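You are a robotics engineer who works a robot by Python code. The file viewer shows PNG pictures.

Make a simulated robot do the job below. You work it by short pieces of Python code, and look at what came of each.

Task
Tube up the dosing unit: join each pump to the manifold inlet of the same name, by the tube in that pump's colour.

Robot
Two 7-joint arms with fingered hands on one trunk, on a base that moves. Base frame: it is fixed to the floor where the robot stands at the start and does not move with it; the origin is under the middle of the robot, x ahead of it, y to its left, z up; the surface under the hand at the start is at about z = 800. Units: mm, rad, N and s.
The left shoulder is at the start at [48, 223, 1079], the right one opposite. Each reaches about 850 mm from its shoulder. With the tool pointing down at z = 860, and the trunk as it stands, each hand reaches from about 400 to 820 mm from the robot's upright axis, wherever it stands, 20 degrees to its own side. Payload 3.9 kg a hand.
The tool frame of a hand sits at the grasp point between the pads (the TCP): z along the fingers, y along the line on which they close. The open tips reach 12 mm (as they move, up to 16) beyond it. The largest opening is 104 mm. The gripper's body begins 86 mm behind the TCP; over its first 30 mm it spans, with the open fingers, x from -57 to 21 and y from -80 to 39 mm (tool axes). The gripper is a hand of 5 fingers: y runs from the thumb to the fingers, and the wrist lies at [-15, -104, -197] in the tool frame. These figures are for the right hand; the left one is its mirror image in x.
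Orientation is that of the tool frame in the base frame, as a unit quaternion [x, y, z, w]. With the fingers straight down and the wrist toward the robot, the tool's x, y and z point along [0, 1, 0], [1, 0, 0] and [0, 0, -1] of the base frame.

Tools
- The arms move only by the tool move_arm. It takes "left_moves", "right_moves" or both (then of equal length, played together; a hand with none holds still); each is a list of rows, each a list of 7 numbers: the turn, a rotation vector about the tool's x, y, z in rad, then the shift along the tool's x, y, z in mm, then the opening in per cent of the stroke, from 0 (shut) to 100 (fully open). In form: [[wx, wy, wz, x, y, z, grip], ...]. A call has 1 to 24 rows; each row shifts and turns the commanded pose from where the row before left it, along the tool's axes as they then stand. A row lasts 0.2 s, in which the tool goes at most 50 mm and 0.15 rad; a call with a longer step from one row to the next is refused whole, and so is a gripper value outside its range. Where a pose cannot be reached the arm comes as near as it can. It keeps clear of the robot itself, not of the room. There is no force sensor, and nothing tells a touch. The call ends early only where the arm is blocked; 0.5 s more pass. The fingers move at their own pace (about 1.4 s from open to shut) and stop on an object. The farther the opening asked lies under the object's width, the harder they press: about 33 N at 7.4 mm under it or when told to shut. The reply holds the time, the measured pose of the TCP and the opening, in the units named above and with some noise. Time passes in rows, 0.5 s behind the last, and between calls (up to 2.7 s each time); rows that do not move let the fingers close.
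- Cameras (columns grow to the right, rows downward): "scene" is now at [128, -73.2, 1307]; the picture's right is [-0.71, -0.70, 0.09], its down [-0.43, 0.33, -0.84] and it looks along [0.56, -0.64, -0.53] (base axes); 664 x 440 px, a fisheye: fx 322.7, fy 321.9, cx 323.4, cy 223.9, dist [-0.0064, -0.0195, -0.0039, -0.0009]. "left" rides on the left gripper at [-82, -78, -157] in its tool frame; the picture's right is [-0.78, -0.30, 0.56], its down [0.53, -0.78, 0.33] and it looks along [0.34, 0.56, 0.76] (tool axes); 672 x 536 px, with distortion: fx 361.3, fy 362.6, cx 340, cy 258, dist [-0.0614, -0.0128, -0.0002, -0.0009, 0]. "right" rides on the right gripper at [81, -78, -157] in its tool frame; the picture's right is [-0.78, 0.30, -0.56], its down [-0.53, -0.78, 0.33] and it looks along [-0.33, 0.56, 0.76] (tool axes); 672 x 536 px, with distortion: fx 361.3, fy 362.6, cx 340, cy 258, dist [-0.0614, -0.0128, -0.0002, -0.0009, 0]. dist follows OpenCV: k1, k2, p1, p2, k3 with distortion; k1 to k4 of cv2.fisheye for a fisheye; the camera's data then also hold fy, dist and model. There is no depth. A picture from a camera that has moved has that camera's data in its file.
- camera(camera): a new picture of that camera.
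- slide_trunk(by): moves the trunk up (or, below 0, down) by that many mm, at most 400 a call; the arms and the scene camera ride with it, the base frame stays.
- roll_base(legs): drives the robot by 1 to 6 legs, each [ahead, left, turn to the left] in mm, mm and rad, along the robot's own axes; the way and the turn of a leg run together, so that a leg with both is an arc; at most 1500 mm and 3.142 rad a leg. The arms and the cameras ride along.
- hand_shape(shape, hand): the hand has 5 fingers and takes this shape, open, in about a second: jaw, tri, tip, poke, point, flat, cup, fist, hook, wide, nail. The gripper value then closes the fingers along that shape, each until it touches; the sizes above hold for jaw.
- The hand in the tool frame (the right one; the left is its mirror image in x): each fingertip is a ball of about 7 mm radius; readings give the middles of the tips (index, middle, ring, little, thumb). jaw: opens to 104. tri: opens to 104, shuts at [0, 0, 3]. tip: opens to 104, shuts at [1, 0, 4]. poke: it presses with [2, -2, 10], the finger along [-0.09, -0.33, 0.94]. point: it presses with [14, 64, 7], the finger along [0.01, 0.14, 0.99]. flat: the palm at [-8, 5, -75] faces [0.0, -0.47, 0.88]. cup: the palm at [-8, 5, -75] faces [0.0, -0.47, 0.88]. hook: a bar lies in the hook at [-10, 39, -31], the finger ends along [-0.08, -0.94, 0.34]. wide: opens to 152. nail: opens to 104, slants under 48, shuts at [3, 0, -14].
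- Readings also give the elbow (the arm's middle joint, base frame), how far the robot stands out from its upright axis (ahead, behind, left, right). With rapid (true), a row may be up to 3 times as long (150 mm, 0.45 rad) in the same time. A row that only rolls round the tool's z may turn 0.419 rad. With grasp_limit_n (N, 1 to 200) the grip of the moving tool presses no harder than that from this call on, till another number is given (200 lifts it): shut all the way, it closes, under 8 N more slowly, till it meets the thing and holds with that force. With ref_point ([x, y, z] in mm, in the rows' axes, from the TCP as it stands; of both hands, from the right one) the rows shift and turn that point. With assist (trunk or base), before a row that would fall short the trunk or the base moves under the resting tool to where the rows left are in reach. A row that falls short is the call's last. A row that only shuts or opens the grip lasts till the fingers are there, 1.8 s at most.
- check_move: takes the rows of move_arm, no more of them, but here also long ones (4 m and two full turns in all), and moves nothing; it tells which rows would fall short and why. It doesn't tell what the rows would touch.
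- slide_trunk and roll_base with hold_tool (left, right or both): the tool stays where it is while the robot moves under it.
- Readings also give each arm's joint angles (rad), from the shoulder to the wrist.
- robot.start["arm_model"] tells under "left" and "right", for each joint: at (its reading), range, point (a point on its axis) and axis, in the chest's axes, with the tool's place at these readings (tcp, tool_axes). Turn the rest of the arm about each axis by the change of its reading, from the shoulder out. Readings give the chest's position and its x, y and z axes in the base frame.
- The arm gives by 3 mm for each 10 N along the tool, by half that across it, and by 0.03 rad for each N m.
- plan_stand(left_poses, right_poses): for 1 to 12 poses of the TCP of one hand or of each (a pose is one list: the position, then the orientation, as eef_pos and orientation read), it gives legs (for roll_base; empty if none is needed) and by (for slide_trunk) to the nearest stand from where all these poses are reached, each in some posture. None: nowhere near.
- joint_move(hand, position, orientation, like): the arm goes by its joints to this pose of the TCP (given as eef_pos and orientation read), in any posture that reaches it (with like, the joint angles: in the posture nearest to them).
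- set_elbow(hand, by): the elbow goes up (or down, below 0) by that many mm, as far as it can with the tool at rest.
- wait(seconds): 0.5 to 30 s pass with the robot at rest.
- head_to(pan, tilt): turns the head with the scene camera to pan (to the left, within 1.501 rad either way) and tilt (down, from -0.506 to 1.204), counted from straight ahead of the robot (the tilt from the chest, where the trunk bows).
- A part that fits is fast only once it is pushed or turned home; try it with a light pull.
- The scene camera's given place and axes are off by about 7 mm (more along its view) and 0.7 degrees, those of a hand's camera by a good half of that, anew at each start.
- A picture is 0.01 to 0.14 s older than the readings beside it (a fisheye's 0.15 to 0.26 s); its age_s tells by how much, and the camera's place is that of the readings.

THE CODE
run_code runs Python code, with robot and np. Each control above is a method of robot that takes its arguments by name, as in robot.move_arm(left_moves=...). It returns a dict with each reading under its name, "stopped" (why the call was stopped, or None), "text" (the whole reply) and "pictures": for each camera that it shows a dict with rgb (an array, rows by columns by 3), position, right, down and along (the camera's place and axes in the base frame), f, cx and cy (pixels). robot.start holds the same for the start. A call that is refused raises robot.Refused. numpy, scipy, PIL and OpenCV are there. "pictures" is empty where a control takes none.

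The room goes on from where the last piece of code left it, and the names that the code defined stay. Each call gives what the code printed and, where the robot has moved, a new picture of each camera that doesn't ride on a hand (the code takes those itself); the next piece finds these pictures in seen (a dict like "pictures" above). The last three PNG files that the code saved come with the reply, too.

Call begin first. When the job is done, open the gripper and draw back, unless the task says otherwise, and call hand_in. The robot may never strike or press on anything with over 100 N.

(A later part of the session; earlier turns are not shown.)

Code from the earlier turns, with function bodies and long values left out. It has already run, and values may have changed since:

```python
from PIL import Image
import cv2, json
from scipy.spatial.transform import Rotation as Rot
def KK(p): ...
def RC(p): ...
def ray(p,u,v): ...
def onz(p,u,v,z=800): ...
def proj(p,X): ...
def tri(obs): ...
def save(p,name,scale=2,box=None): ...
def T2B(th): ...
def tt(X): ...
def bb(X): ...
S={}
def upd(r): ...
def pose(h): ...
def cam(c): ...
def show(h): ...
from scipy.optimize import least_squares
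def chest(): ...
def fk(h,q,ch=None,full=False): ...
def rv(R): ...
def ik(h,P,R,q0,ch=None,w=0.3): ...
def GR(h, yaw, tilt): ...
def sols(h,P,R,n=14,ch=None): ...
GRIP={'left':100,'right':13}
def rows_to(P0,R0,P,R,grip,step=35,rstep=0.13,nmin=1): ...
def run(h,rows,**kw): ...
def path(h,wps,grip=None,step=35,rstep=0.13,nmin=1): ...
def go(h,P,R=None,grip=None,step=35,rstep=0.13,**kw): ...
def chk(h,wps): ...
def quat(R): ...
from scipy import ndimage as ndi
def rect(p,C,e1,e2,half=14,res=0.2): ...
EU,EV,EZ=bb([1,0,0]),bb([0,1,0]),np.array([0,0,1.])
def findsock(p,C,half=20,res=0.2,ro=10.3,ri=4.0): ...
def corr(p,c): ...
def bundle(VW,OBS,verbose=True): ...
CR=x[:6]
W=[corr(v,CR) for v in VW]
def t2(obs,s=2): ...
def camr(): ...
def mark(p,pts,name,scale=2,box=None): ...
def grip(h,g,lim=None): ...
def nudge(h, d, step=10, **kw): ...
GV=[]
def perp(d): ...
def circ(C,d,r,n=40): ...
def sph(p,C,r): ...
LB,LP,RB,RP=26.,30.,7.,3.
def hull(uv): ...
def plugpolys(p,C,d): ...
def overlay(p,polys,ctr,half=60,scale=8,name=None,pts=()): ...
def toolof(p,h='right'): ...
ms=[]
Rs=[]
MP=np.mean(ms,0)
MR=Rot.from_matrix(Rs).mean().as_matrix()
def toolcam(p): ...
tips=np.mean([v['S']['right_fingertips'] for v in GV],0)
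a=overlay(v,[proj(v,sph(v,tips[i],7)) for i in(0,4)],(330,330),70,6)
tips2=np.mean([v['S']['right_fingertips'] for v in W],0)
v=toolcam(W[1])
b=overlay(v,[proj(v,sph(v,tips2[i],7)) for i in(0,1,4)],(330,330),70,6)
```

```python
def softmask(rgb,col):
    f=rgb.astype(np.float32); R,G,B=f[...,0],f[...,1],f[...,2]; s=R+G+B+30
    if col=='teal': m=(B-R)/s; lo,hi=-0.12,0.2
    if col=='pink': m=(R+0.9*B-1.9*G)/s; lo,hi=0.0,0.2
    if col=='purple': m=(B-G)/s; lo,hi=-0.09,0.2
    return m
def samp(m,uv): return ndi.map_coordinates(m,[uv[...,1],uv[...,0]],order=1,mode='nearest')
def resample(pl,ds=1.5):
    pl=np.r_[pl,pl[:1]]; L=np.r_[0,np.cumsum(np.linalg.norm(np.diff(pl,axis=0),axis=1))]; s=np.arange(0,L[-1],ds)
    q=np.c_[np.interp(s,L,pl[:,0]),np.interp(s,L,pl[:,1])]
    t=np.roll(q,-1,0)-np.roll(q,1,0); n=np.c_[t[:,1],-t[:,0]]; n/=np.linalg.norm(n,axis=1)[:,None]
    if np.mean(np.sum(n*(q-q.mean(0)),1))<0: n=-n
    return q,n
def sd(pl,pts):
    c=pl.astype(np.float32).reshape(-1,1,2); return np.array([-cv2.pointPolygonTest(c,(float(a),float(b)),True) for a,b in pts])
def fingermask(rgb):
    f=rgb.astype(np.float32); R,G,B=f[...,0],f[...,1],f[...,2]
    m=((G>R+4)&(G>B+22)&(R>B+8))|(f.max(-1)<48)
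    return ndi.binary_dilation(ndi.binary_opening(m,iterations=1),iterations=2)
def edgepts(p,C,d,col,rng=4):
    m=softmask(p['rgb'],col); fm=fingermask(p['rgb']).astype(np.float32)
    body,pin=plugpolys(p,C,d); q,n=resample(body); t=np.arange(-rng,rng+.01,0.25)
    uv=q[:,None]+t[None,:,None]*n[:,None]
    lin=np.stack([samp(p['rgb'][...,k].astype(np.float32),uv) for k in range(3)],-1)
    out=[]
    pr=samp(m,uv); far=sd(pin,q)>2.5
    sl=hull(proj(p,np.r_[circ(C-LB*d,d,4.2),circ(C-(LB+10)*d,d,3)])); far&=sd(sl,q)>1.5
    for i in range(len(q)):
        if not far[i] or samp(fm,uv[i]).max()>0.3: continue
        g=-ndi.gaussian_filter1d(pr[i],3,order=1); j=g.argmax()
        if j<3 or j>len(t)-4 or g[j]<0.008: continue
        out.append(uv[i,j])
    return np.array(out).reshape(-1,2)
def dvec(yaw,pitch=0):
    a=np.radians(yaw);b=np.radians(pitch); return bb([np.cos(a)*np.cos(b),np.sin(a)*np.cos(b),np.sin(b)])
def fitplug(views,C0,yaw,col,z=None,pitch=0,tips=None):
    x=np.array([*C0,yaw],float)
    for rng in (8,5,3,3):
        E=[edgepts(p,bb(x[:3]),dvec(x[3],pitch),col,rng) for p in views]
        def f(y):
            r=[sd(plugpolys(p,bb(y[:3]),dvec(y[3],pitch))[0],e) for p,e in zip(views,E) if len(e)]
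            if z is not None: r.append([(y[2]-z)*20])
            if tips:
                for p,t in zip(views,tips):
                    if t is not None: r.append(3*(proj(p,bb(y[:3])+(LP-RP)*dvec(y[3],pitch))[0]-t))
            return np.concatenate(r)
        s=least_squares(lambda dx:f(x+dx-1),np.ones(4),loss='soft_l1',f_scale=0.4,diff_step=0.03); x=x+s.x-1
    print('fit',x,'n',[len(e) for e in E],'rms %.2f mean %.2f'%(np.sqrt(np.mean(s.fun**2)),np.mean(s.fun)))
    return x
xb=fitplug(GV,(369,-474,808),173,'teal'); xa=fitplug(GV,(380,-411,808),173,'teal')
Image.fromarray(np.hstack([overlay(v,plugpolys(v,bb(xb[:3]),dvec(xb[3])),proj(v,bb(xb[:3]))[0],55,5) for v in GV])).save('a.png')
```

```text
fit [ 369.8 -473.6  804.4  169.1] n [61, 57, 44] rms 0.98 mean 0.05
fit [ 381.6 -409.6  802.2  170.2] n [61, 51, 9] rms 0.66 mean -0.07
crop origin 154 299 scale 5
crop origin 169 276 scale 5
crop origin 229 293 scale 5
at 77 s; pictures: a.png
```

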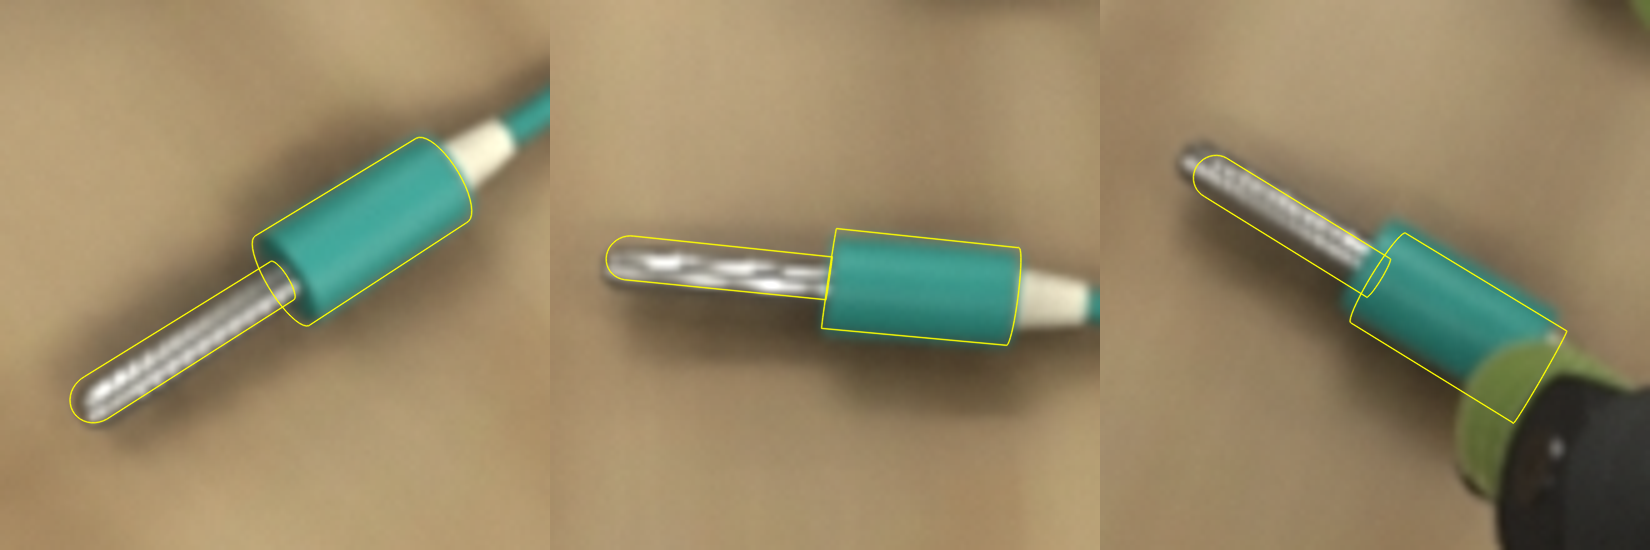

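```python
L=[cam('right') for i in range(10)]
np.set_printoptions(precision=2)
print(np.array([np.r_[v['position'],v['S']['right_eef_pos'],1000*rv(RC(L[0]).T@RC(v)),v['S']['time_s']] for v in L]))
print(GV[2]['position'],corr(L[0],CR)['position'])
g0=L[0]['rgb'][...,1].astype(np.float32)[100:400,150:300]
print([np.round(cv2.phaseCorrelate(g0,v['rgb'][...,1].astype(np.float32)[100:400,150:300])[0],2).tolist() for v in L+[GV[2]]])
print([v['S']['right_joint angles'] for v in L[:4]],[v['S']['robot x, y, heading'] for v in L[:4]+W+GV])
np.set_printoptions(precision=1)
```

```text
[[ 163.2 -655.9 1049.1  198.4 -588.1  869.    -0.     0.     0.    77.5]
 [ 163.2 -655.9 1049.1  198.4 -588.1  869.    -0.     0.     0.    77.5]
 [ 163.2 -655.9 1049.1  198.4 -588.1  869.    -0.     0.     0.    77.5]
 [ 163.2 -655.9 1049.1  198.4 -588.1  869.    -0.     0.     0.    77.5]
 [ 163.2 -655.9 1049.1  198.4 -588.1  869.    -0.     0.     0.    77.5]
 [ 163.2 -655.9 1049.1  198.4 -588.1  869.    -0.     0.     0.    77.5]
 [ 163.2 -655.9 1049.1  198.4 -588.1  869.    -0.     0.     0.    77.5]
 [ 163.2 -655.9 1049.1  198.4 -588.1  869.    -0.     0.     0.    77.5]
 [ 163.2 -655.9 1049.1  198.4 -588.1  869.    -0.     0.     0.    77.5]
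 [ 163.2 -655.9 1049.1  198.4 -588.1  869.    -0.     0.     0.    77.5]]
[ 165.16 -655.07 1049.52] [ 165.16 -655.07 1049.52]
[[0.0, 0.0], [-0.0, -0.0], [0.01, -0.0], [-0.0, 0.01], [-0.0, -0.01], [0.01, 0.02], [0.02, 0.01], [0.03, -0.01], [-0.01, 0.01], [0.02, 0.02], [-0.01, -0.03]]
[[1.627, 1.018, -1.552, 1.644, 2.283, -1.457, -0.859], [1.627, 1.018, -1.552, 1.644, 2.283, -1.457, -0.859], [1.627, 1.018, -1.552, 1.644, 2.283, -1.457, -0.859], [1.627, 1.018, -1.552, 1.644, 2.283, -1.457, -0.859]] [[-89.5, -233.3, -0.372], [-89.5, -233.3, -0.372], [-89.5, -233.3, -0.372], [-89.5, -233.3, -0.372], [-89.5, -233.3, -0.372], [-89.5, -233.3, -0.372], [-89.5, -233.3, -0.372], [-89.5, -233.3, -0.372], [-89.5, -233.3, -0.372], [-89.5, -233.3, -0.372], [-89.5, -233.3, -0.372], [-89.5, -233.3, -0.372], [-89.5, -233.3, -0.372], [-89.5, -233.3, -0.372], [-89.5, -233.3, -0.372], [-89.5, -233.3, -0.372]]
at 77 s; pictures: none, as the robot has not moved
```

```python
L=[]
for i in range(10):
    upd(robot.wait(seconds=0.5)); L.append(cam('right'))
np.set_printoptions(precision=2)
print(np.array([np.r_[v['position'],v['S']['right_eef_pos'],1000*rv(RC(L[0]).T@RC(v)),v['S']['time_s']] for v in L]))
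print([np.round(cv2.phaseCorrelate(g0,v['rgb'][...,1].astype(np.float32)[100:400,150:300])[0],2).tolist() for v in L+[GV[2]]])
print([v['S']['right_joint angles'] for v in L[:4]],[v['S']['chest position'] for v in L[:4]+W+GV])
np.set_printoptions(precision=1)
```

```text
[[ 163.1  -655.9  1049.2   198.4  -588.2   869.1    -0.     -0.     -0.     78.  ]
 [ 163.1  -655.9  1049.2   198.3  -588.2   869.1    -0.01    0.08    0.09   78.5 ]
 [ 163.1  -655.9  1049.2   198.3  -588.2   869.1    -0.01    0.03    0.12   79.  ]
 [ 163.1  -655.9  1049.2   198.4  -588.2   869.1    -0.01    0.03    0.12   79.5 ]
 [ 163.1  -655.9  1049.2   198.4  -588.2   869.1     0.     -0.04    0.03   80.  ]
 [ 163.1  -655.9  1049.2   198.4  -588.2   869.1    -0.01   -0.02    0.12   80.5 ]
 [ 163.1  -655.9  1049.2   198.4  -588.2   869.1    -0.01   -0.02    0.12   81.  ]
 [ 163.1  -655.9  1049.2   198.3  -588.2   869.1    -0.01   -0.02    0.12   81.5 ]
 [ 163.1  -655.9  1049.2   198.4  -588.2   869.1    -0.      0.01    0.03   82.1 ]
 [ 163.1  -655.9  1049.2   198.4  -588.2   869.1    -0.      0.01    0.03   82.6 ]]
[[-0.4, -0.12], [-0.41, -0.09], [-0.36, -0.11], [-0.4, -0.06], [-0.4, -0.09], [-0.36, -0.07], [-0.39, -0.05], [-0.38, -0.06], [-0.42, -0.07], [-0.4, -0.07], [-0.01, -0.03]]
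[[1.627, 1.018, -1.552, 1.644, 2.283, -1.456, -0.859], [1.627, 1.018, -1.552, 1.644, 2.283, -1.456, -0.859], [1.627, 1.018, -1.552, 1.644, 2.283, -1.456, -0.859], [1.627, 1.018, -1.552, 1.644, 2.283, -1.456, -0.859]] [[-79.1, -235.5, 1079.1], [-79.1, -235.5, 1079.1], [-79.1, -235.5, 1079.1], [-79.1, -235.5, 1079.1], [-82.0, -234.9, 1083.7], [-81.3, -235.7, 1084.3], [-82.5, -235.7, 1087.6], [-82.4, -235.5, 1087.6], [-82.2, -235.4, 1090.1], [-79.9, -235.6, 1081.9], [-79.7, -235.4, 1081.9], [-80.0, -235.7, 1082.6], [-81.3, -234.5, 1084.0], [-80.1, -236.1, 1079.1], [-79.7, -236.4, 1079.1], [-79.0, -235.5, 1079.1]]
at 83 s; pictures: scene
```

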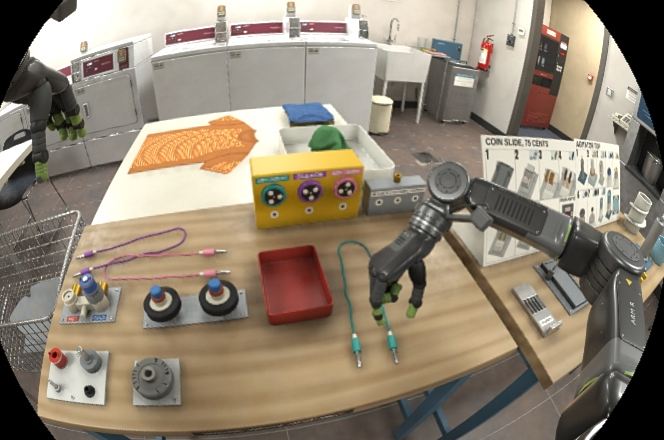

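```python
CMD={h:pose(h) for h in('left','right')}
def run(h,rows,**kw):
    for i in range(0,len(rows),24):
        r=upd(robot.move_arm(**{h+'_moves':rows[i:i+24]},**kw))
        P,R=CMD[h]
        for w in rows[i:i+24]:
            P=P+R@np.array(w[3:6]); R=R@Rot.from_rotvec(w[:3]).as_matrix()
        CMD[h]=(P,R); p,Rm=pose(h)
        short=('short' in r['text'].lower()) or r.get('stopped')
        if short or np.linalg.norm(p-P)>14:
            print('!! cmd reset; off',tt(p-P),[l for l in r['text'].split('\n') if 'short' in l.lower() or 'block' in l.lower()]); CMD[h]=(p,Rm); r['bad']=True; return r
    return r
def path(h,wps,grip=None,step=35,rstep=0.13,nmin=1):
    if grip is None: grip=GRIP[h]
    P0,R0=CMD[h]; rows=[]
    for P,R in wps:
        if R is None: R=R0
        rows+=rows_to(P0,R0,np.array(P,float),R,grip,step,rstep,nmin); P0,R0=np.array(P,float),R
    return rows
def go(h,P,R=None,grip=None,step=35,rstep=0.13,**kw):
    if grip is not None: GRIP[h]=grip
    return run(h,path(h,[(P,R)],None,step,rstep),**kw)
def nudge(h,d,step=10,**kw):
    return go(h,CMD[h][0]+bb(np.array(d,float)),None,step=step,**kw)
def sync(h,a=1.0):
    P,R=CMD[h];p,Rm=pose(h); CMD[h]=(P+a*(p-P),R@Rot.from_rotvec(a*rv(R.T@Rm)).as_matrix())
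def campose(v):
    R=RC(v)@MR.T; return v['position']-R@MP,R
def show(h):
    p,R=pose(h); print(h,'pos',tt(p),'cmd',tt(CMD[h][0]),'rot err mrad',1000*rv(CMD[h][1].T@R),'w',S[h+'_grip_width'],'q',np.round(S[h+'_joint angles'],2).tolist(),'elbow',tt(S[h+'_elbow']))
GP=np.array([0.6,-0.4,3.5]); BACK=15.; TILT=25
def grasp_pose(C,yaw,zball,tilt=None):
    R=GR('right',yaw,TILT if tilt is None else tilt); G=bb(np.array([C[0],C[1],zball]))-BACK*dvec(yaw)
    return G-R@GP,R
CMD['right']=campose(camr())
P,R=grasp_pose(xb[:3],169.5,825); go('right',P,R,step=15); show('right')
v=camr(); print(tt(campose(v)[0]))
x1=fitplug([v],xb[:3],xb[3],'teal',z=807)
overlay(v,plugpolys(v,bb(x1[:3]),dvec(x1[3])),(310,330),75,6,'a.png');
```

```text
right pos [ 388.7 -478.5  825. ] cmd [ 386.6 -476.3  827.9] rot err mrad [ 4.6 -1.7 -2.7] w 35.3 q [1.55, 1.11, -1.6, 1.73, 2.24, -1.25, -0.8] elbow [ 211.2 -753.3 1049.4]
[ 388.7 -476.9  826.8]
fit [ 370.  -473.4  807.   170.7] n [61] rms 0.26 mean 0.09
crop origin 235 255 scale 6
at 84 s; pictures: scene, a.png
```

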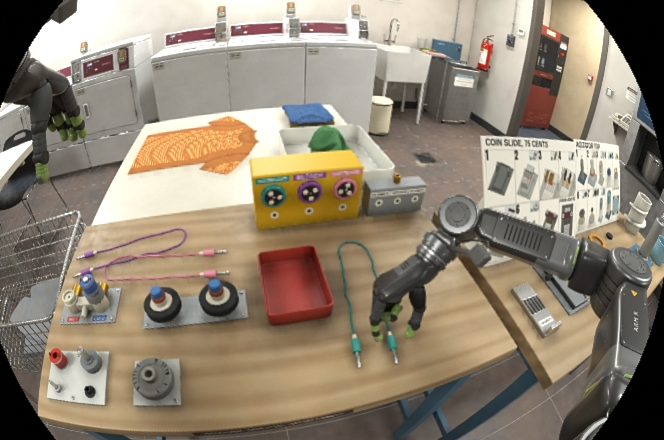

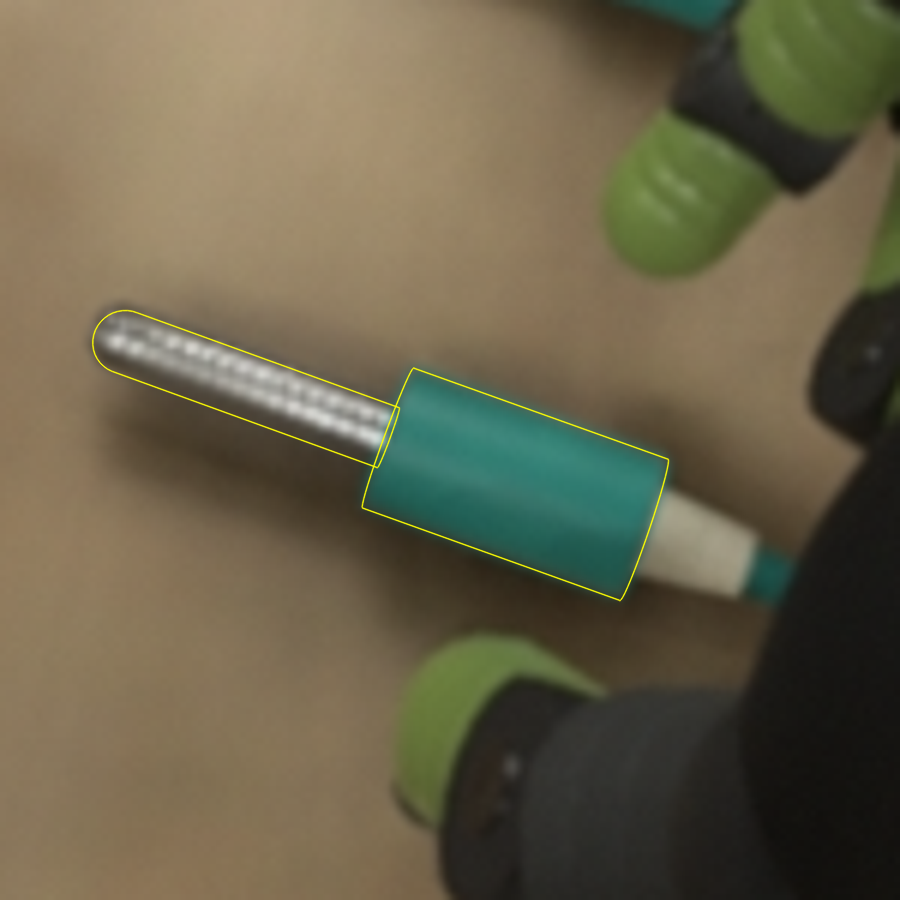

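```python
sync_off=campose(v)[0]-CMD['right'][0]
CMD['right']=(CMD['right'][0]+0.7*sync_off,CMD['right'][1])
P,R=grasp_pose(x1[:3],170.3,815); go('right',P,R,grip=27,step=6)
def intool(v,x,pitch=0):
    P,R=campose(v); return R.T@(bb(x[:3])-P),R.T@dvec(x[3],pitch)
log=[]
for k in range(7):
    if k: nudge('right',[0,0,-1.5])
    v=camr(); P,R=campose(v); xx=fitplug([v],x1[:3],x1[3],'teal',z=807)
    px=proj(v,bb(xx[:3])+10*dvec(xx[3]))[0]
    print(k,'cmd z %.1f'%CMD['right'][0][2],'cam-tool',tt(P),'read',tt(pose('right')[0]),'px',np.round(px,2).tolist(),S['right_fingertips'][0],S['right_fingertips'][4]); log.append(v)
overlay(v,plugpolys(v,bb(xx[:3]),dvec(xx[3])),(310,330),75,6,'a.png');
```

```text
fit [ 369.2 -473.8  807.   171.7] n [65] rms 0.36 mean 0.12
0 cmd z 817.9 cam-tool [ 387.7 -475.7  816.3] read [ 388.7 -477.5  816. ] px [283.25, 317.01] [1.0, 21.4, 4.4] [0.6, -21.9, 3.7]
fit [ 369.4 -475.1  807.   171.7] n [50] rms 0.31 mean 0.02
1 cmd z 816.4 cam-tool [ 387.4 -476.3  814.8] read [ 387.3 -475.3  814.5] px [284.03, 317.25] [1.0, 21.4, 4.4] [0.6, -21.9, 3.7]
fit [ 370.1 -474.6  807.   171.9] n [55] rms 0.36 mean 0.08
2 cmd z 814.9 cam-tool [ 388.  -476.1  814.2] read [ 388.1 -476.2  813.7] px [284.33, 316.21] [1.0, 21.4, 4.4] [0.6, -21.9, 3.7]
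fit [ 369.  -474.2  807.   172.1] n [54] rms 0.39 mean 0.09
3 cmd z 813.4 cam-tool [ 386.9 -476.   812.9] read [ 389.1 -476.2  812.4] px [284.68, 314.94] [1.0, 21.4, 4.4] [0.6, -21.9, 3.7]
fit [ 369.3 -474.4  807.   171.8] n [35] rms 0.28 mean -0.02
4 cmd z 811.9 cam-tool [ 387.4 -476.   812.5] read [ 389.7 -476.2  812.1] px [284.26, 314.83] [-0.4, 20.5, 3.3] [1.4, -22.0, 2.6]
fit [ 368.1 -473.1  807.   171.4] n [30] rms 0.32 mean 0.04
5 cmd z 810.4 cam-tool [ 385.8 -475.2  811. ] read [ 388.3 -476.1  811. ] px [285.27, 312.79] [1.2, 12.2, 2.1] [2.2, -14.3, 0.7]
fit [ 369.4 -474.8  807.   171.5] n [64] rms 0.31 mean 0.06
6 cmd z 808.9 cam-tool [ 387.6 -474.6  811.9] read [ 388.  -474.6  812.3] px [283.45, 317.4] [0.1, 23.1, 4.4] [0.5, -25.4, 3.3]
crop origin 235 255 scale 6
at 90 s; pictures: scene, a.png
```

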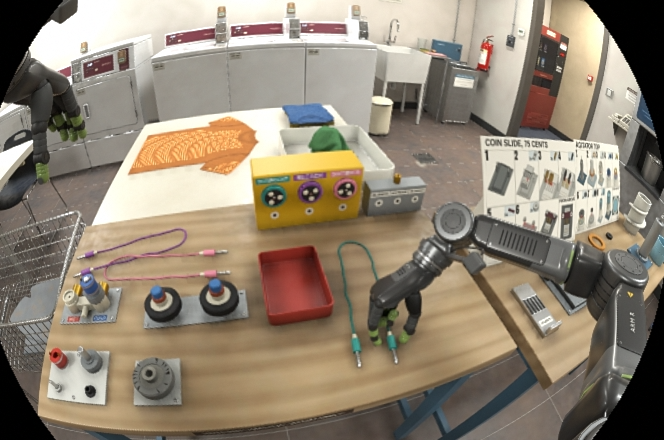

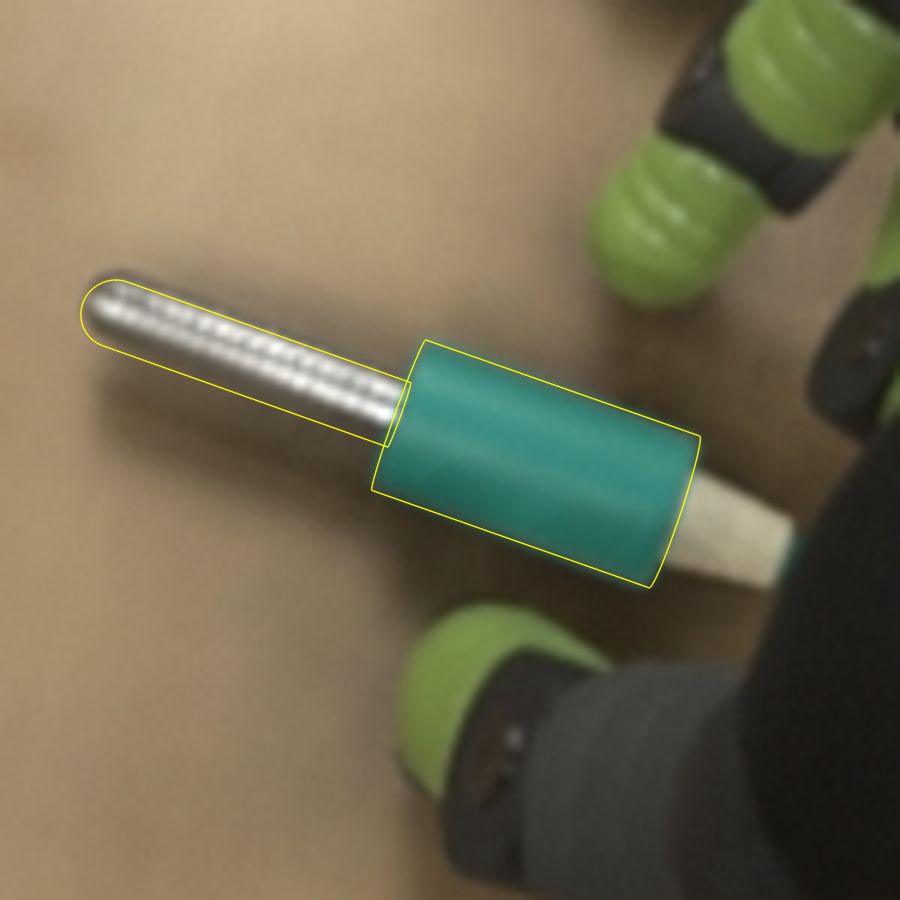

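```python
nudge('right',[0,0,8]); upd(robot.wait(seconds=1.0)); print(S['right_fingertips'])
P,R=CMD['right']; go('right',np.array([P[0],P[1],813.4]),step=4); show('right')
v0=camr(); x0=fitplug([v0],x1[:3],x1[3],'teal',z=808.3); print('in tool',intool(v0,x0))
grip('right',0,200); upd(robot.wait(seconds=0.5)); show('right'); print(S['right_fingertips'])
v1=camr(); x1=fitplug([v1],x1[:3],x1[3],'teal',z=808.3); print('in tool',intool(v1,x1))
a=overlay(v0,plugpolys(v0,bb(x0[:3]),dvec(x0[3])),(310,330),70,6)
b=overlay(v1,plugpolys(v1,bb(x1[:3]),dvec(x1[3])),(310,330),70,6)
Image.fromarray(np.hstack([a,b])).save('a.png')
```

```text
[[0.1, 20.2, 3.7], [-8.7, -4.2, -47.1], [-25.5, -7.1, -55.6], [-35.3, -8.0, -62.3], [-0.3, -21.6, 3.2]]
right pos [ 387.4 -476.4  812.5] cmd [ 386.9 -475.9  813.4] rot err mrad [ 3.3 -0.1  0.6] w 29.8 q [1.52, 1.1, -1.59, 1.72, 2.22, -1.24, -0.82] elbow [ 212.5 -755.2 1044.3]
fit [ 369.1 -475.6  808.3  171.5] n [50] rms 0.39 mean -0.13
in tool (array([13.8, -2.7, 11.3]), array([ 0.9, -0. ,  0.4]))
width 7.6 [[2.0, 8.4, 3.2], [-9.0, -4.1, -51.0], [-24.6, -6.7, -61.3], [-36.0, -8.5, -66.4], [1.1, -12.1, 2.5]]
right pos [ 387.2 -476.7  812.6] cmd [ 386.9 -475.9  813.4] rot err mrad [ 3.3 -0.1  0.6] w 6.6 q [1.52, 1.1, -1.59, 1.72, 2.22, -1.24, -0.82] elbow [ 212.5 -755.2 1044.3]
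[[2.0, 8.4, 3.2], [-8.1, -2.5, -56.8], [-24.0, -6.9, -63.8], [-35.7, -7.1, -70.7], [1.4, -12.2, 2.5]]
fit [ 369.  -476.1  808.3  171.2] n [27] rms 0.53 mean -0.28
in tool (array([13.6, -2.8, 11.3]), array([ 0.9, -0. ,  0.4]))
crop origin 240 260 scale 6
crop origin 240 260 scale 6
at 94 s; pictures: scene, a.png
```

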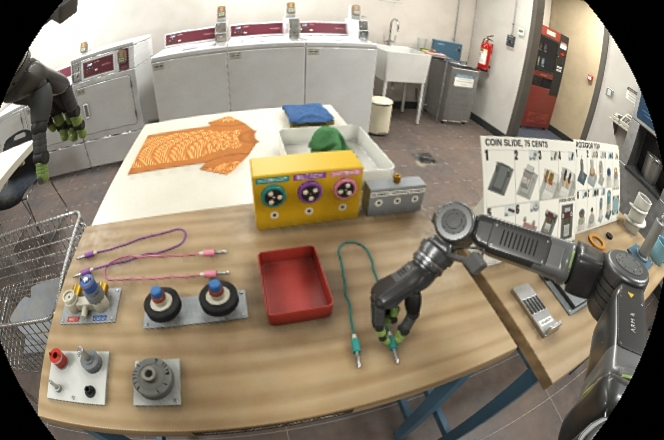

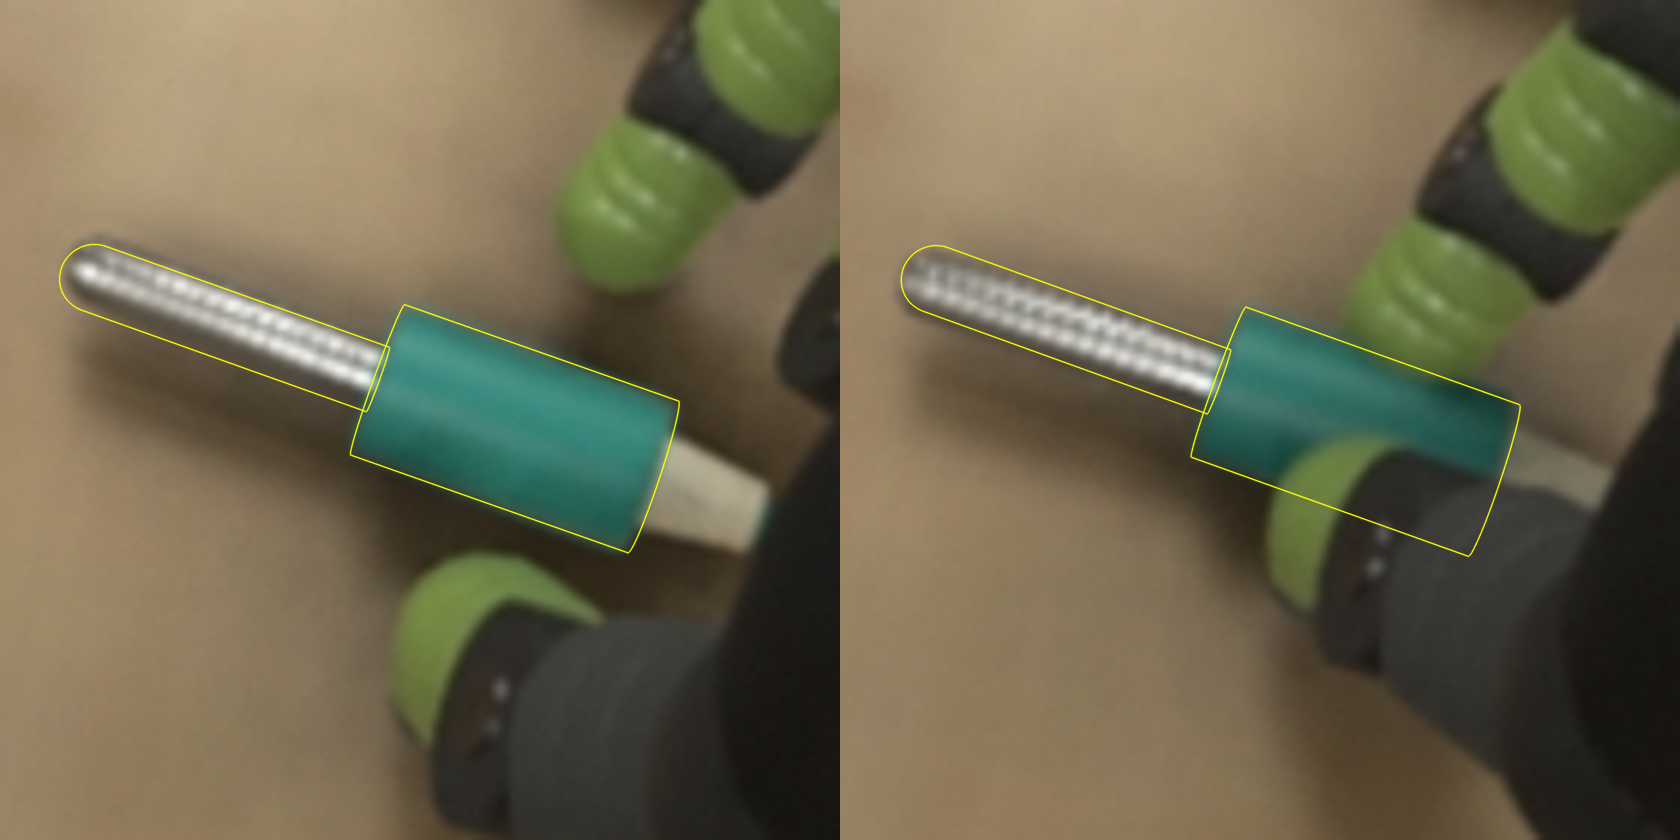

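```python
nudge('right',[0,0,10],step=3); v2=camr(); print(S['right_fingertips'],S['right_grip_width'])
nudge('right',[0,0,30],step=6); v3=camr(); print(S['right_fingertips'],S['right_grip_width'])
Ct,dt=intool(v1,x1)
Image.fromarray(np.hstack([overlay(v,plugpolys(toolcam(v),Ct,dt),(310,330),70,6) for v in (v2,v3)])).save('a.png')
save(v3,'b.png')
```

```text
[[4.2, 9.2, 3.9], [-9.0, -2.4, -59.0], [-25.4, -4.0, -66.6], [-36.4, -5.1, -71.0], [-0.1, -11.8, 2.0]] 8.2
[[2.5, 4.7, 4.1], [-9.1, -4.7, -46.8], [-25.1, -6.6, -55.3], [-35.8, -7.3, -62.0], [-0.2, -6.9, 2.8]] 0.2
crop origin 240 260 scale 6
crop origin 240 260 scale 6
at 97 s; pictures: scene, a.png, b.png
```

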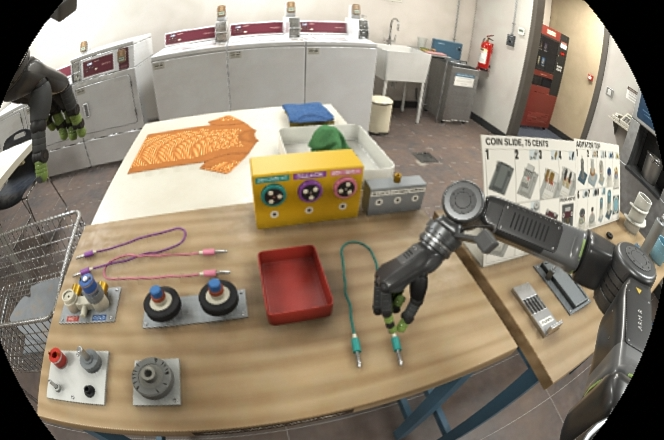

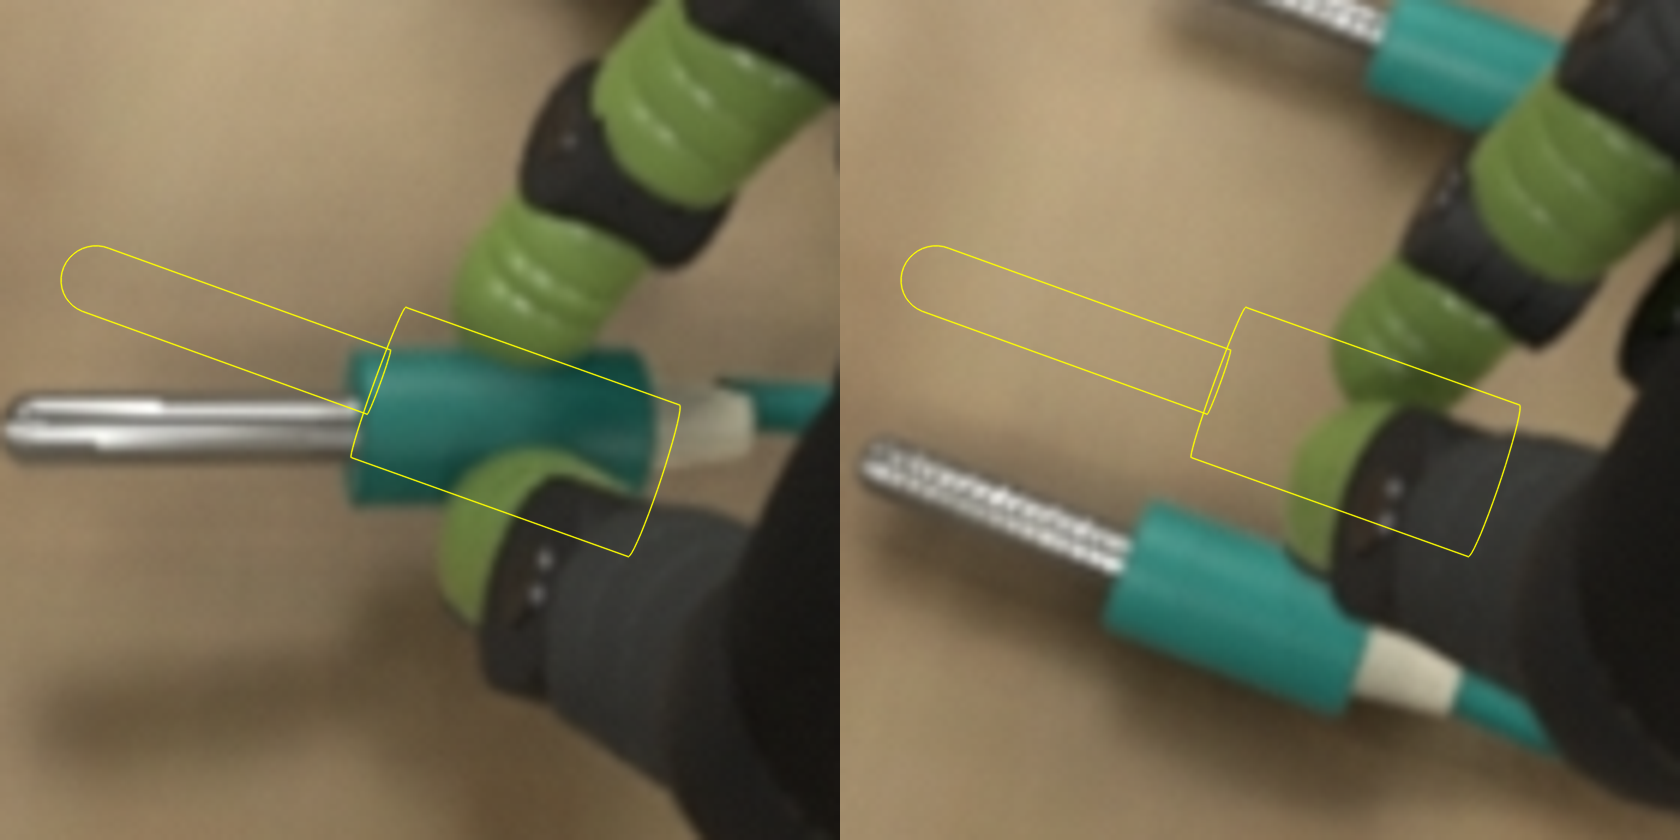

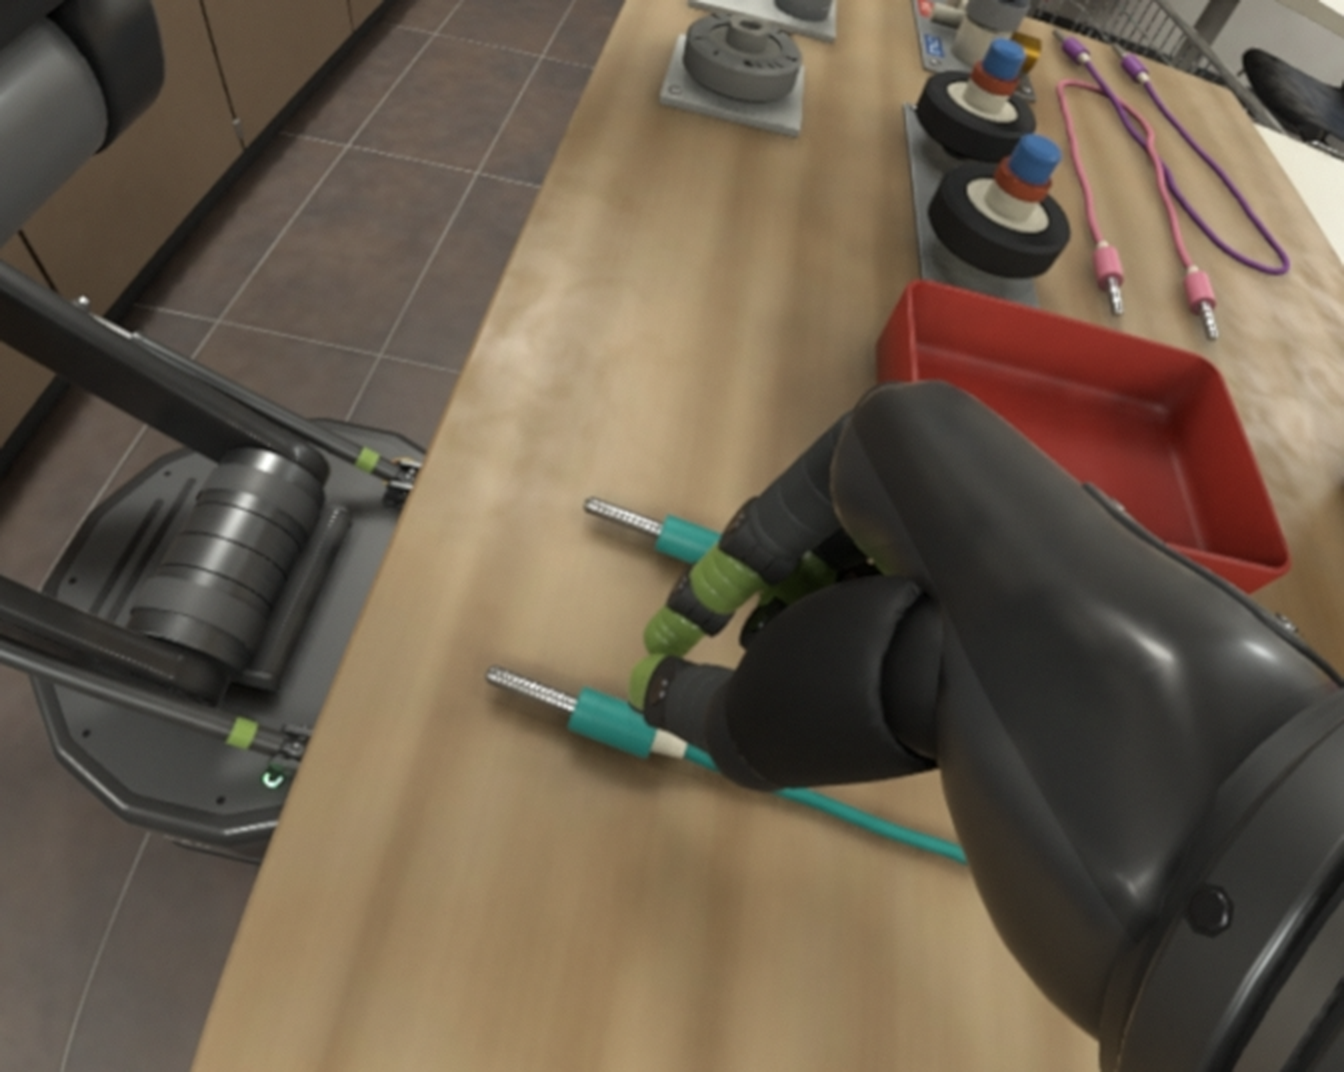

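```python
grip('right',27,10)
for tilt in (25,10,0):
    R=GR('right',170,tilt)
    go('right',bb([380,-545,830]),R,step=20)
    go('right',bb([380,-545,815.5]),R,step=8)
    for k in range(5):
        if k: nudge('right',[0,0,-1.5])
        v=camr(); P,_=campose(v)
        print(tilt,'cmd %.1f'%CMD['right'][0][2],'cam %.1f read %.1f'%(P[2],pose('right')[0][2]),S['right_fingertips'])
    if tilt==25: save(v,'a.png',3,(200,200,520,440))
    if tilt==0: save(v,'b.png',3,(200,200,520,440))
    nudge('right',[0,0,20])
```

```text
width 27.1 [[0.2, 19.6, 4.4], [-8.0, -4.8, -47.4], [-25.3, -6.6, -56.2], [-35.8, -7.3, -62.0], [-0.2, -21.9, 3.5]]
25 cmd 815.5 cam 814.1 read 814.5 [[0.2, 19.6, 4.4], [-8.0, -4.8, -47.4], [-25.3, -6.6, -56.2], [-35.8, -7.3, -62.0], [-0.2, -21.9, 3.5]]
25 cmd 814.0 cam 813.1 read 813.8 [[0.2, 19.6, 4.4], [-8.0, -4.8, -47.4], [-25.3, -6.6, -56.2], [-35.8, -7.3, -62.0], [-0.2, -21.9, 3.5]]
25 cmd 812.5 cam 812.7 read 813.4 [[0.2, 19.6, 4.4], [-8.0, -4.8, -47.4], [-25.3, -6.6, -56.2], [-35.8, -7.3, -62.0], [-0.2, -21.9, 3.5]]
25 cmd 811.0 cam 812.8 read 812.1 [[0.2, 19.6, 4.4], [-8.0, -4.8, -47.4], [-25.3, -6.6, -56.2], [-35.8, -7.3, -62.0], [0.6, -22.1, 3.0]]
25 cmd 809.5 cam 810.2 read 811.2 [[0.5, 15.7, 3.2], [-8.0, -4.8, -47.4], [-25.3, -6.6, -56.2], [-35.8, -7.3, -62.0], [1.9, -16.1, 2.0]]
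10 cmd 815.5 cam 814.5 read 815.0 [[0.1, 21.0, 4.4], [-8.0, -4.8, -47.4], [-25.3, -6.6, -56.2], [-35.8, -7.3, -62.0], [0.0, -23.2, 3.0]]
10 cmd 814.0 cam 812.6 read 812.0 [[0.1, 21.0, 4.4], [-8.0, -4.8, -47.4], [-25.3, -6.6, -56.2], [-35.8, -7.3, -62.0], [0.0, -23.2, 3.0]]
10 cmd 812.5 cam 810.6 read 811.7 [[0.1, 21.0, 4.4], [-8.0, -4.8, -47.4], [-25.3, -6.6, -56.2], [-35.8, -7.3, -62.0], [0.0, -23.2, 3.0]]
10 cmd 811.0 cam 810.5 read 812.1 [[0.1, 21.0, 4.4], [-8.0, -4.8, -47.4], [-25.3, -6.6, -56.2], [-35.8, -7.3, -62.0], [0.4, -22.1, 3.0]]
10 cmd 809.5 cam 813.4 read 812.5 [[0.1, 21.0, 4.4], [-8.0, -4.8, -47.4], [-25.3, -6.6, -56.2], [-35.8, -7.3, -62.0], [2.1, -21.8, 4.2]]
0 cmd 815.5 cam 814.3 read 813.8 [[0.1, 21.0, 4.4], [-8.0, -4.8, -47.4], [-25.3, -6.6, -56.2], [-35.8, -7.3, -62.0], [-0.5, -22.1, 2.8]]
0 cmd 814.0 cam 812.6 read 812.0 [[0.1, 21.0, 4.4], [-8.0, -4.8, -47.4], [-25.3, -6.6, -56.2], [-35.8, -7.3, -62.0], [-0.5, -22.1, 2.8]]
0 cmd 812.5 cam 812.4 read 811.8 [[0.1, 21.0, 4.4], [-8.0, -4.8, -47.4], [-25.3, -6.6, -56.2], [-35.8, -7.3, -62.0], [-0.5, -22.1, 2.8]]
0 cmd 811.0 cam 812.3 read 811.7 [[0.1, 21.0, 4.4], [-8.0, -4.8, -47.4], [-25.3, -6.6, -56.2], [-35.8, -7.3, -62.0], [-0.5, -22.1, 2.8]]
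0 cmd 809.5 cam 812.1 read 812.3 [[0.1, 20.3, 4.0], [-8.0, -4.8, -47.4], [-25.3, -6.6, -56.2], [-35.8, -7.3, -62.0], [0.3, -22.7, 3.1]]
at 113 s; pictures: scene, a.png, b.png
```

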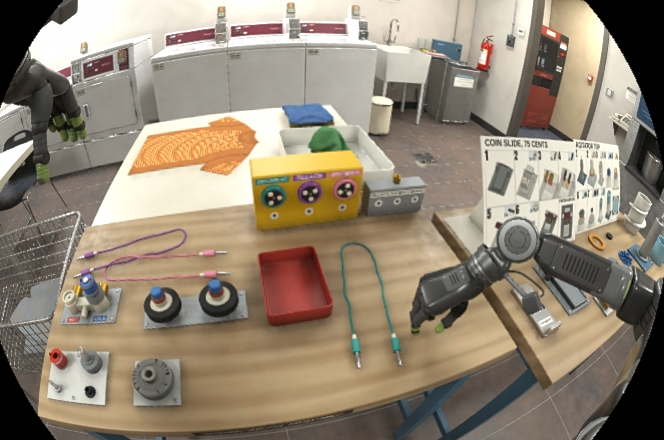

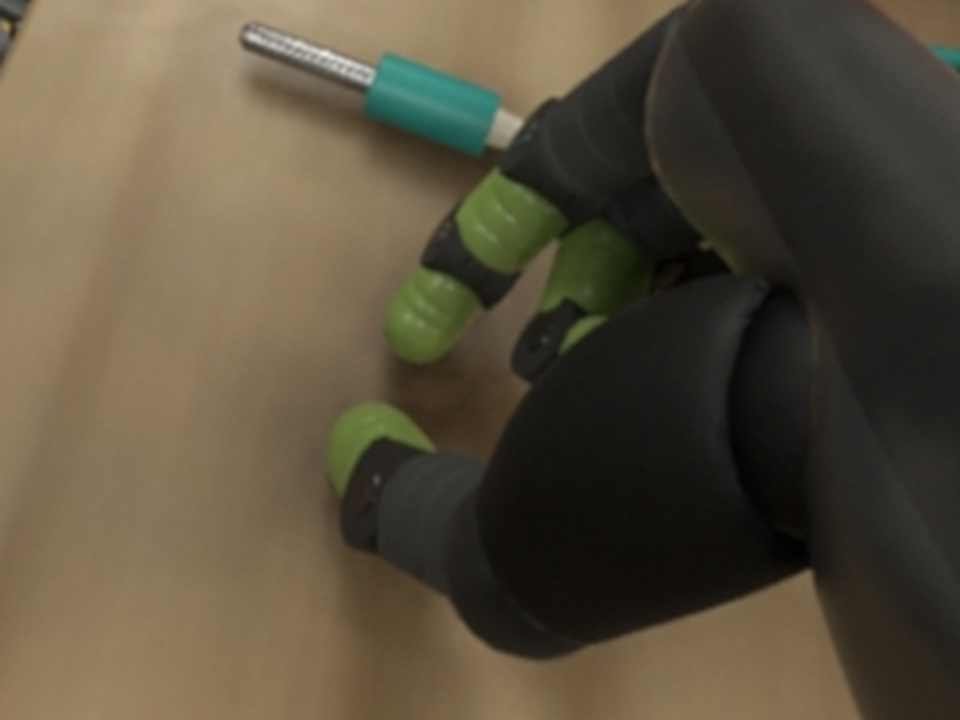

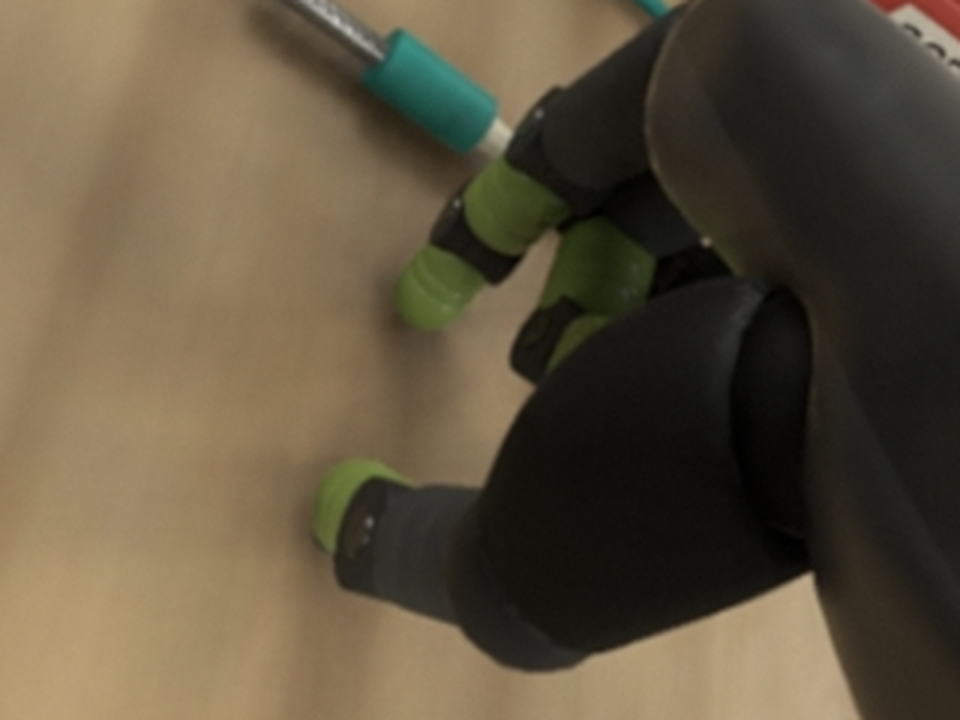

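```python
ZP=808.0
def hover_fit(C,yaw,col,tilt=None,zb=826):
    P,R=grasp_pose(C,yaw,zb,tilt); go('right',P,R,step=20)
    v=camr(); x=fitplug([v],[C[0],C[1],ZP],yaw,col,z=ZP); return v,x
go('right',bb([385,-490,850]),GR('right',170,25))
v=camr(); 
im,g=rect(v,bb((380,-480,ZP)),-EV,-EU,50,0.2); Image.fromarray(im).save('b.png')
c=tt(onz(v3,575/2,706/2,ZP)); print(c,tt(onz(v3,494/2,677/2,ZP)))
x=fitplug([v3],c,170,'teal',z=ZP)
v,x=hover_fit(x[:3],x[3],'teal')
overlay(v,plugpolys(v,bb(x[:3]),dvec(x[3])),(310,330),75,6,'a.png');
```

```text
[ 363.3 -480.   808. ] [ 336.7 -476.1  808. ]
fit [ 363.3 -480.3  808.   170.5] n [50] rms 0.23 mean -0.07
fit [ 363.3 -480.7  808.   169.6] n [50] rms 0.37 mean -0.20
crop origin 235 255 scale 6
at 115 s; pictures: scene, b.png, a.png
```

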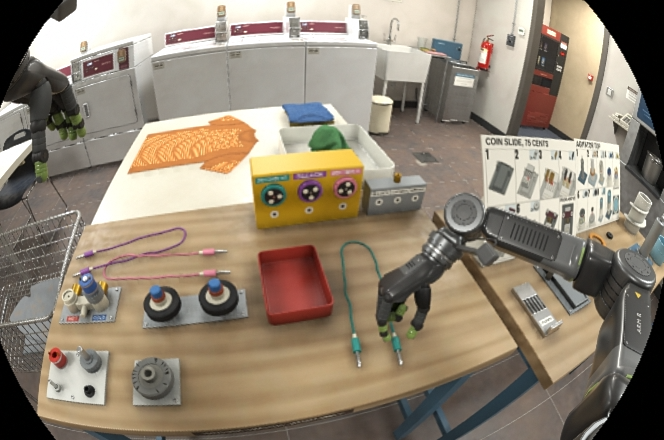

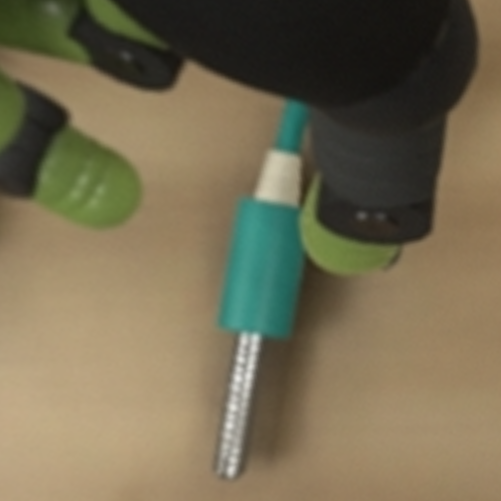

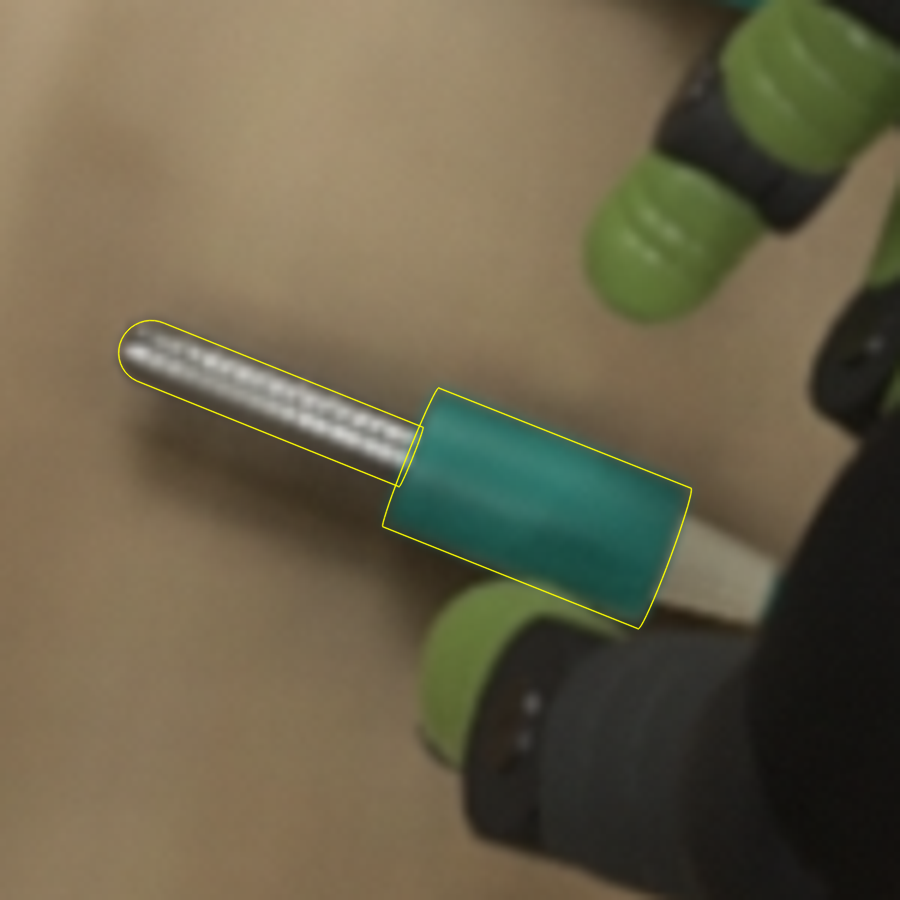

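```python
def descend(v,x,zc=811.8,tilt=None):
    off=campose(v)[0]-CMD['right'][0]; print('offset',tt(off))
    P,R=grasp_pose(x[:3],x[3],809,tilt); P=P-0.7*off; P[2]=zc
    go('right',P,R,step=5)
descend(v,x)
v0=camr(); x0=fitplug([v0],x[:3],x[3],'teal',z=ZP); print('in tool',intool(v0,x0)); show('right'); print(S['right_fingertips'])
grip('right',0,7); upd(robot.wait(seconds=0.5)); show('right'); print(S['right_fingertips'])
v1=camr(); x1=fitplug([v1],x0[:3],x0[3],'teal',z=ZP); print('in tool',intool(v1,x1))
nudge('right',[0,0,8],step=3); v2=camr(); print(S['right_fingertips'],S['right_grip_width'])
Ct,dt=intool(v1,x1)
Image.fromarray(np.hstack([overlay(v,plugpolys(toolcam(v),Ct,dt),(310,330),70,4) for v in (v0,v1,v2)])).save('a.png')
```

```text
offset [-0.8  0.2 -1.2]
fit [ 363.9 -482.4  808.   170.9] n [46] rms 0.31 mean -0.04
in tool (array([14.1, -1.7, 11.3]), array([ 0.9, -0. ,  0.4]))
right pos [ 381.9 -482.8  813.1] cmd [ 380.6 -483.6  811.8] rot err mrad [ 1.6 -3.  -1.8] w 25.6 q [1.51, 1.13, -1.59, 1.74, 2.22, -1.24, -0.83] elbow [ 206.9 -760.4 1044.4]
[[-0.3, 20.5, 3.3], [-8.0, -4.8, -47.4], [-25.3, -6.6, -56.2], [-35.8, -7.3, -62.0], [-0.5, -21.1, 2.8]]
width 7.7 [[1.5, 8.2, 3.4], [-8.4, -2.6, -52.4], [-24.8, -7.1, -60.8], [-35.0, -7.9, -65.4], [2.7, -14.8, 2.8]]
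right pos [ 383.1 -483.9  811.7] cmd [ 380.6 -483.6  811.8] rot err mrad [ 4.  -1.7 -1.3] w 7.2 q [1.53, 1.12, -1.62, 1.73, 2.24, -1.23, -0.84] elbow [ 207.2 -757.2 1046.1]
[[1.5, 8.2, 3.4], [-7.6, -3.1, -56.1], [-25.9, -7.6, -64.2], [-36.0, -8.0, -69.3], [2.4, -14.3, 2.9]]
fit [ 363.7 -484.2  808.   170.2] n [24] rms 0.39 mean -0.17
in tool (array([15. , -4. , 10.7]), array([ 0.9, -0. ,  0.4]))
[[0.8, 9.8, 5.2], [-8.1, -3.0, -54.5], [-25.1, -5.0, -63.1], [-37.3, -7.5, -68.6], [0.2, -14.3, 4.3]] 4.5
crop origin 240 260 scale 4
crop origin 240 260 scale 4
crop origin 240 260 scale 4
at 120 s; pictures: scene, a.png
```

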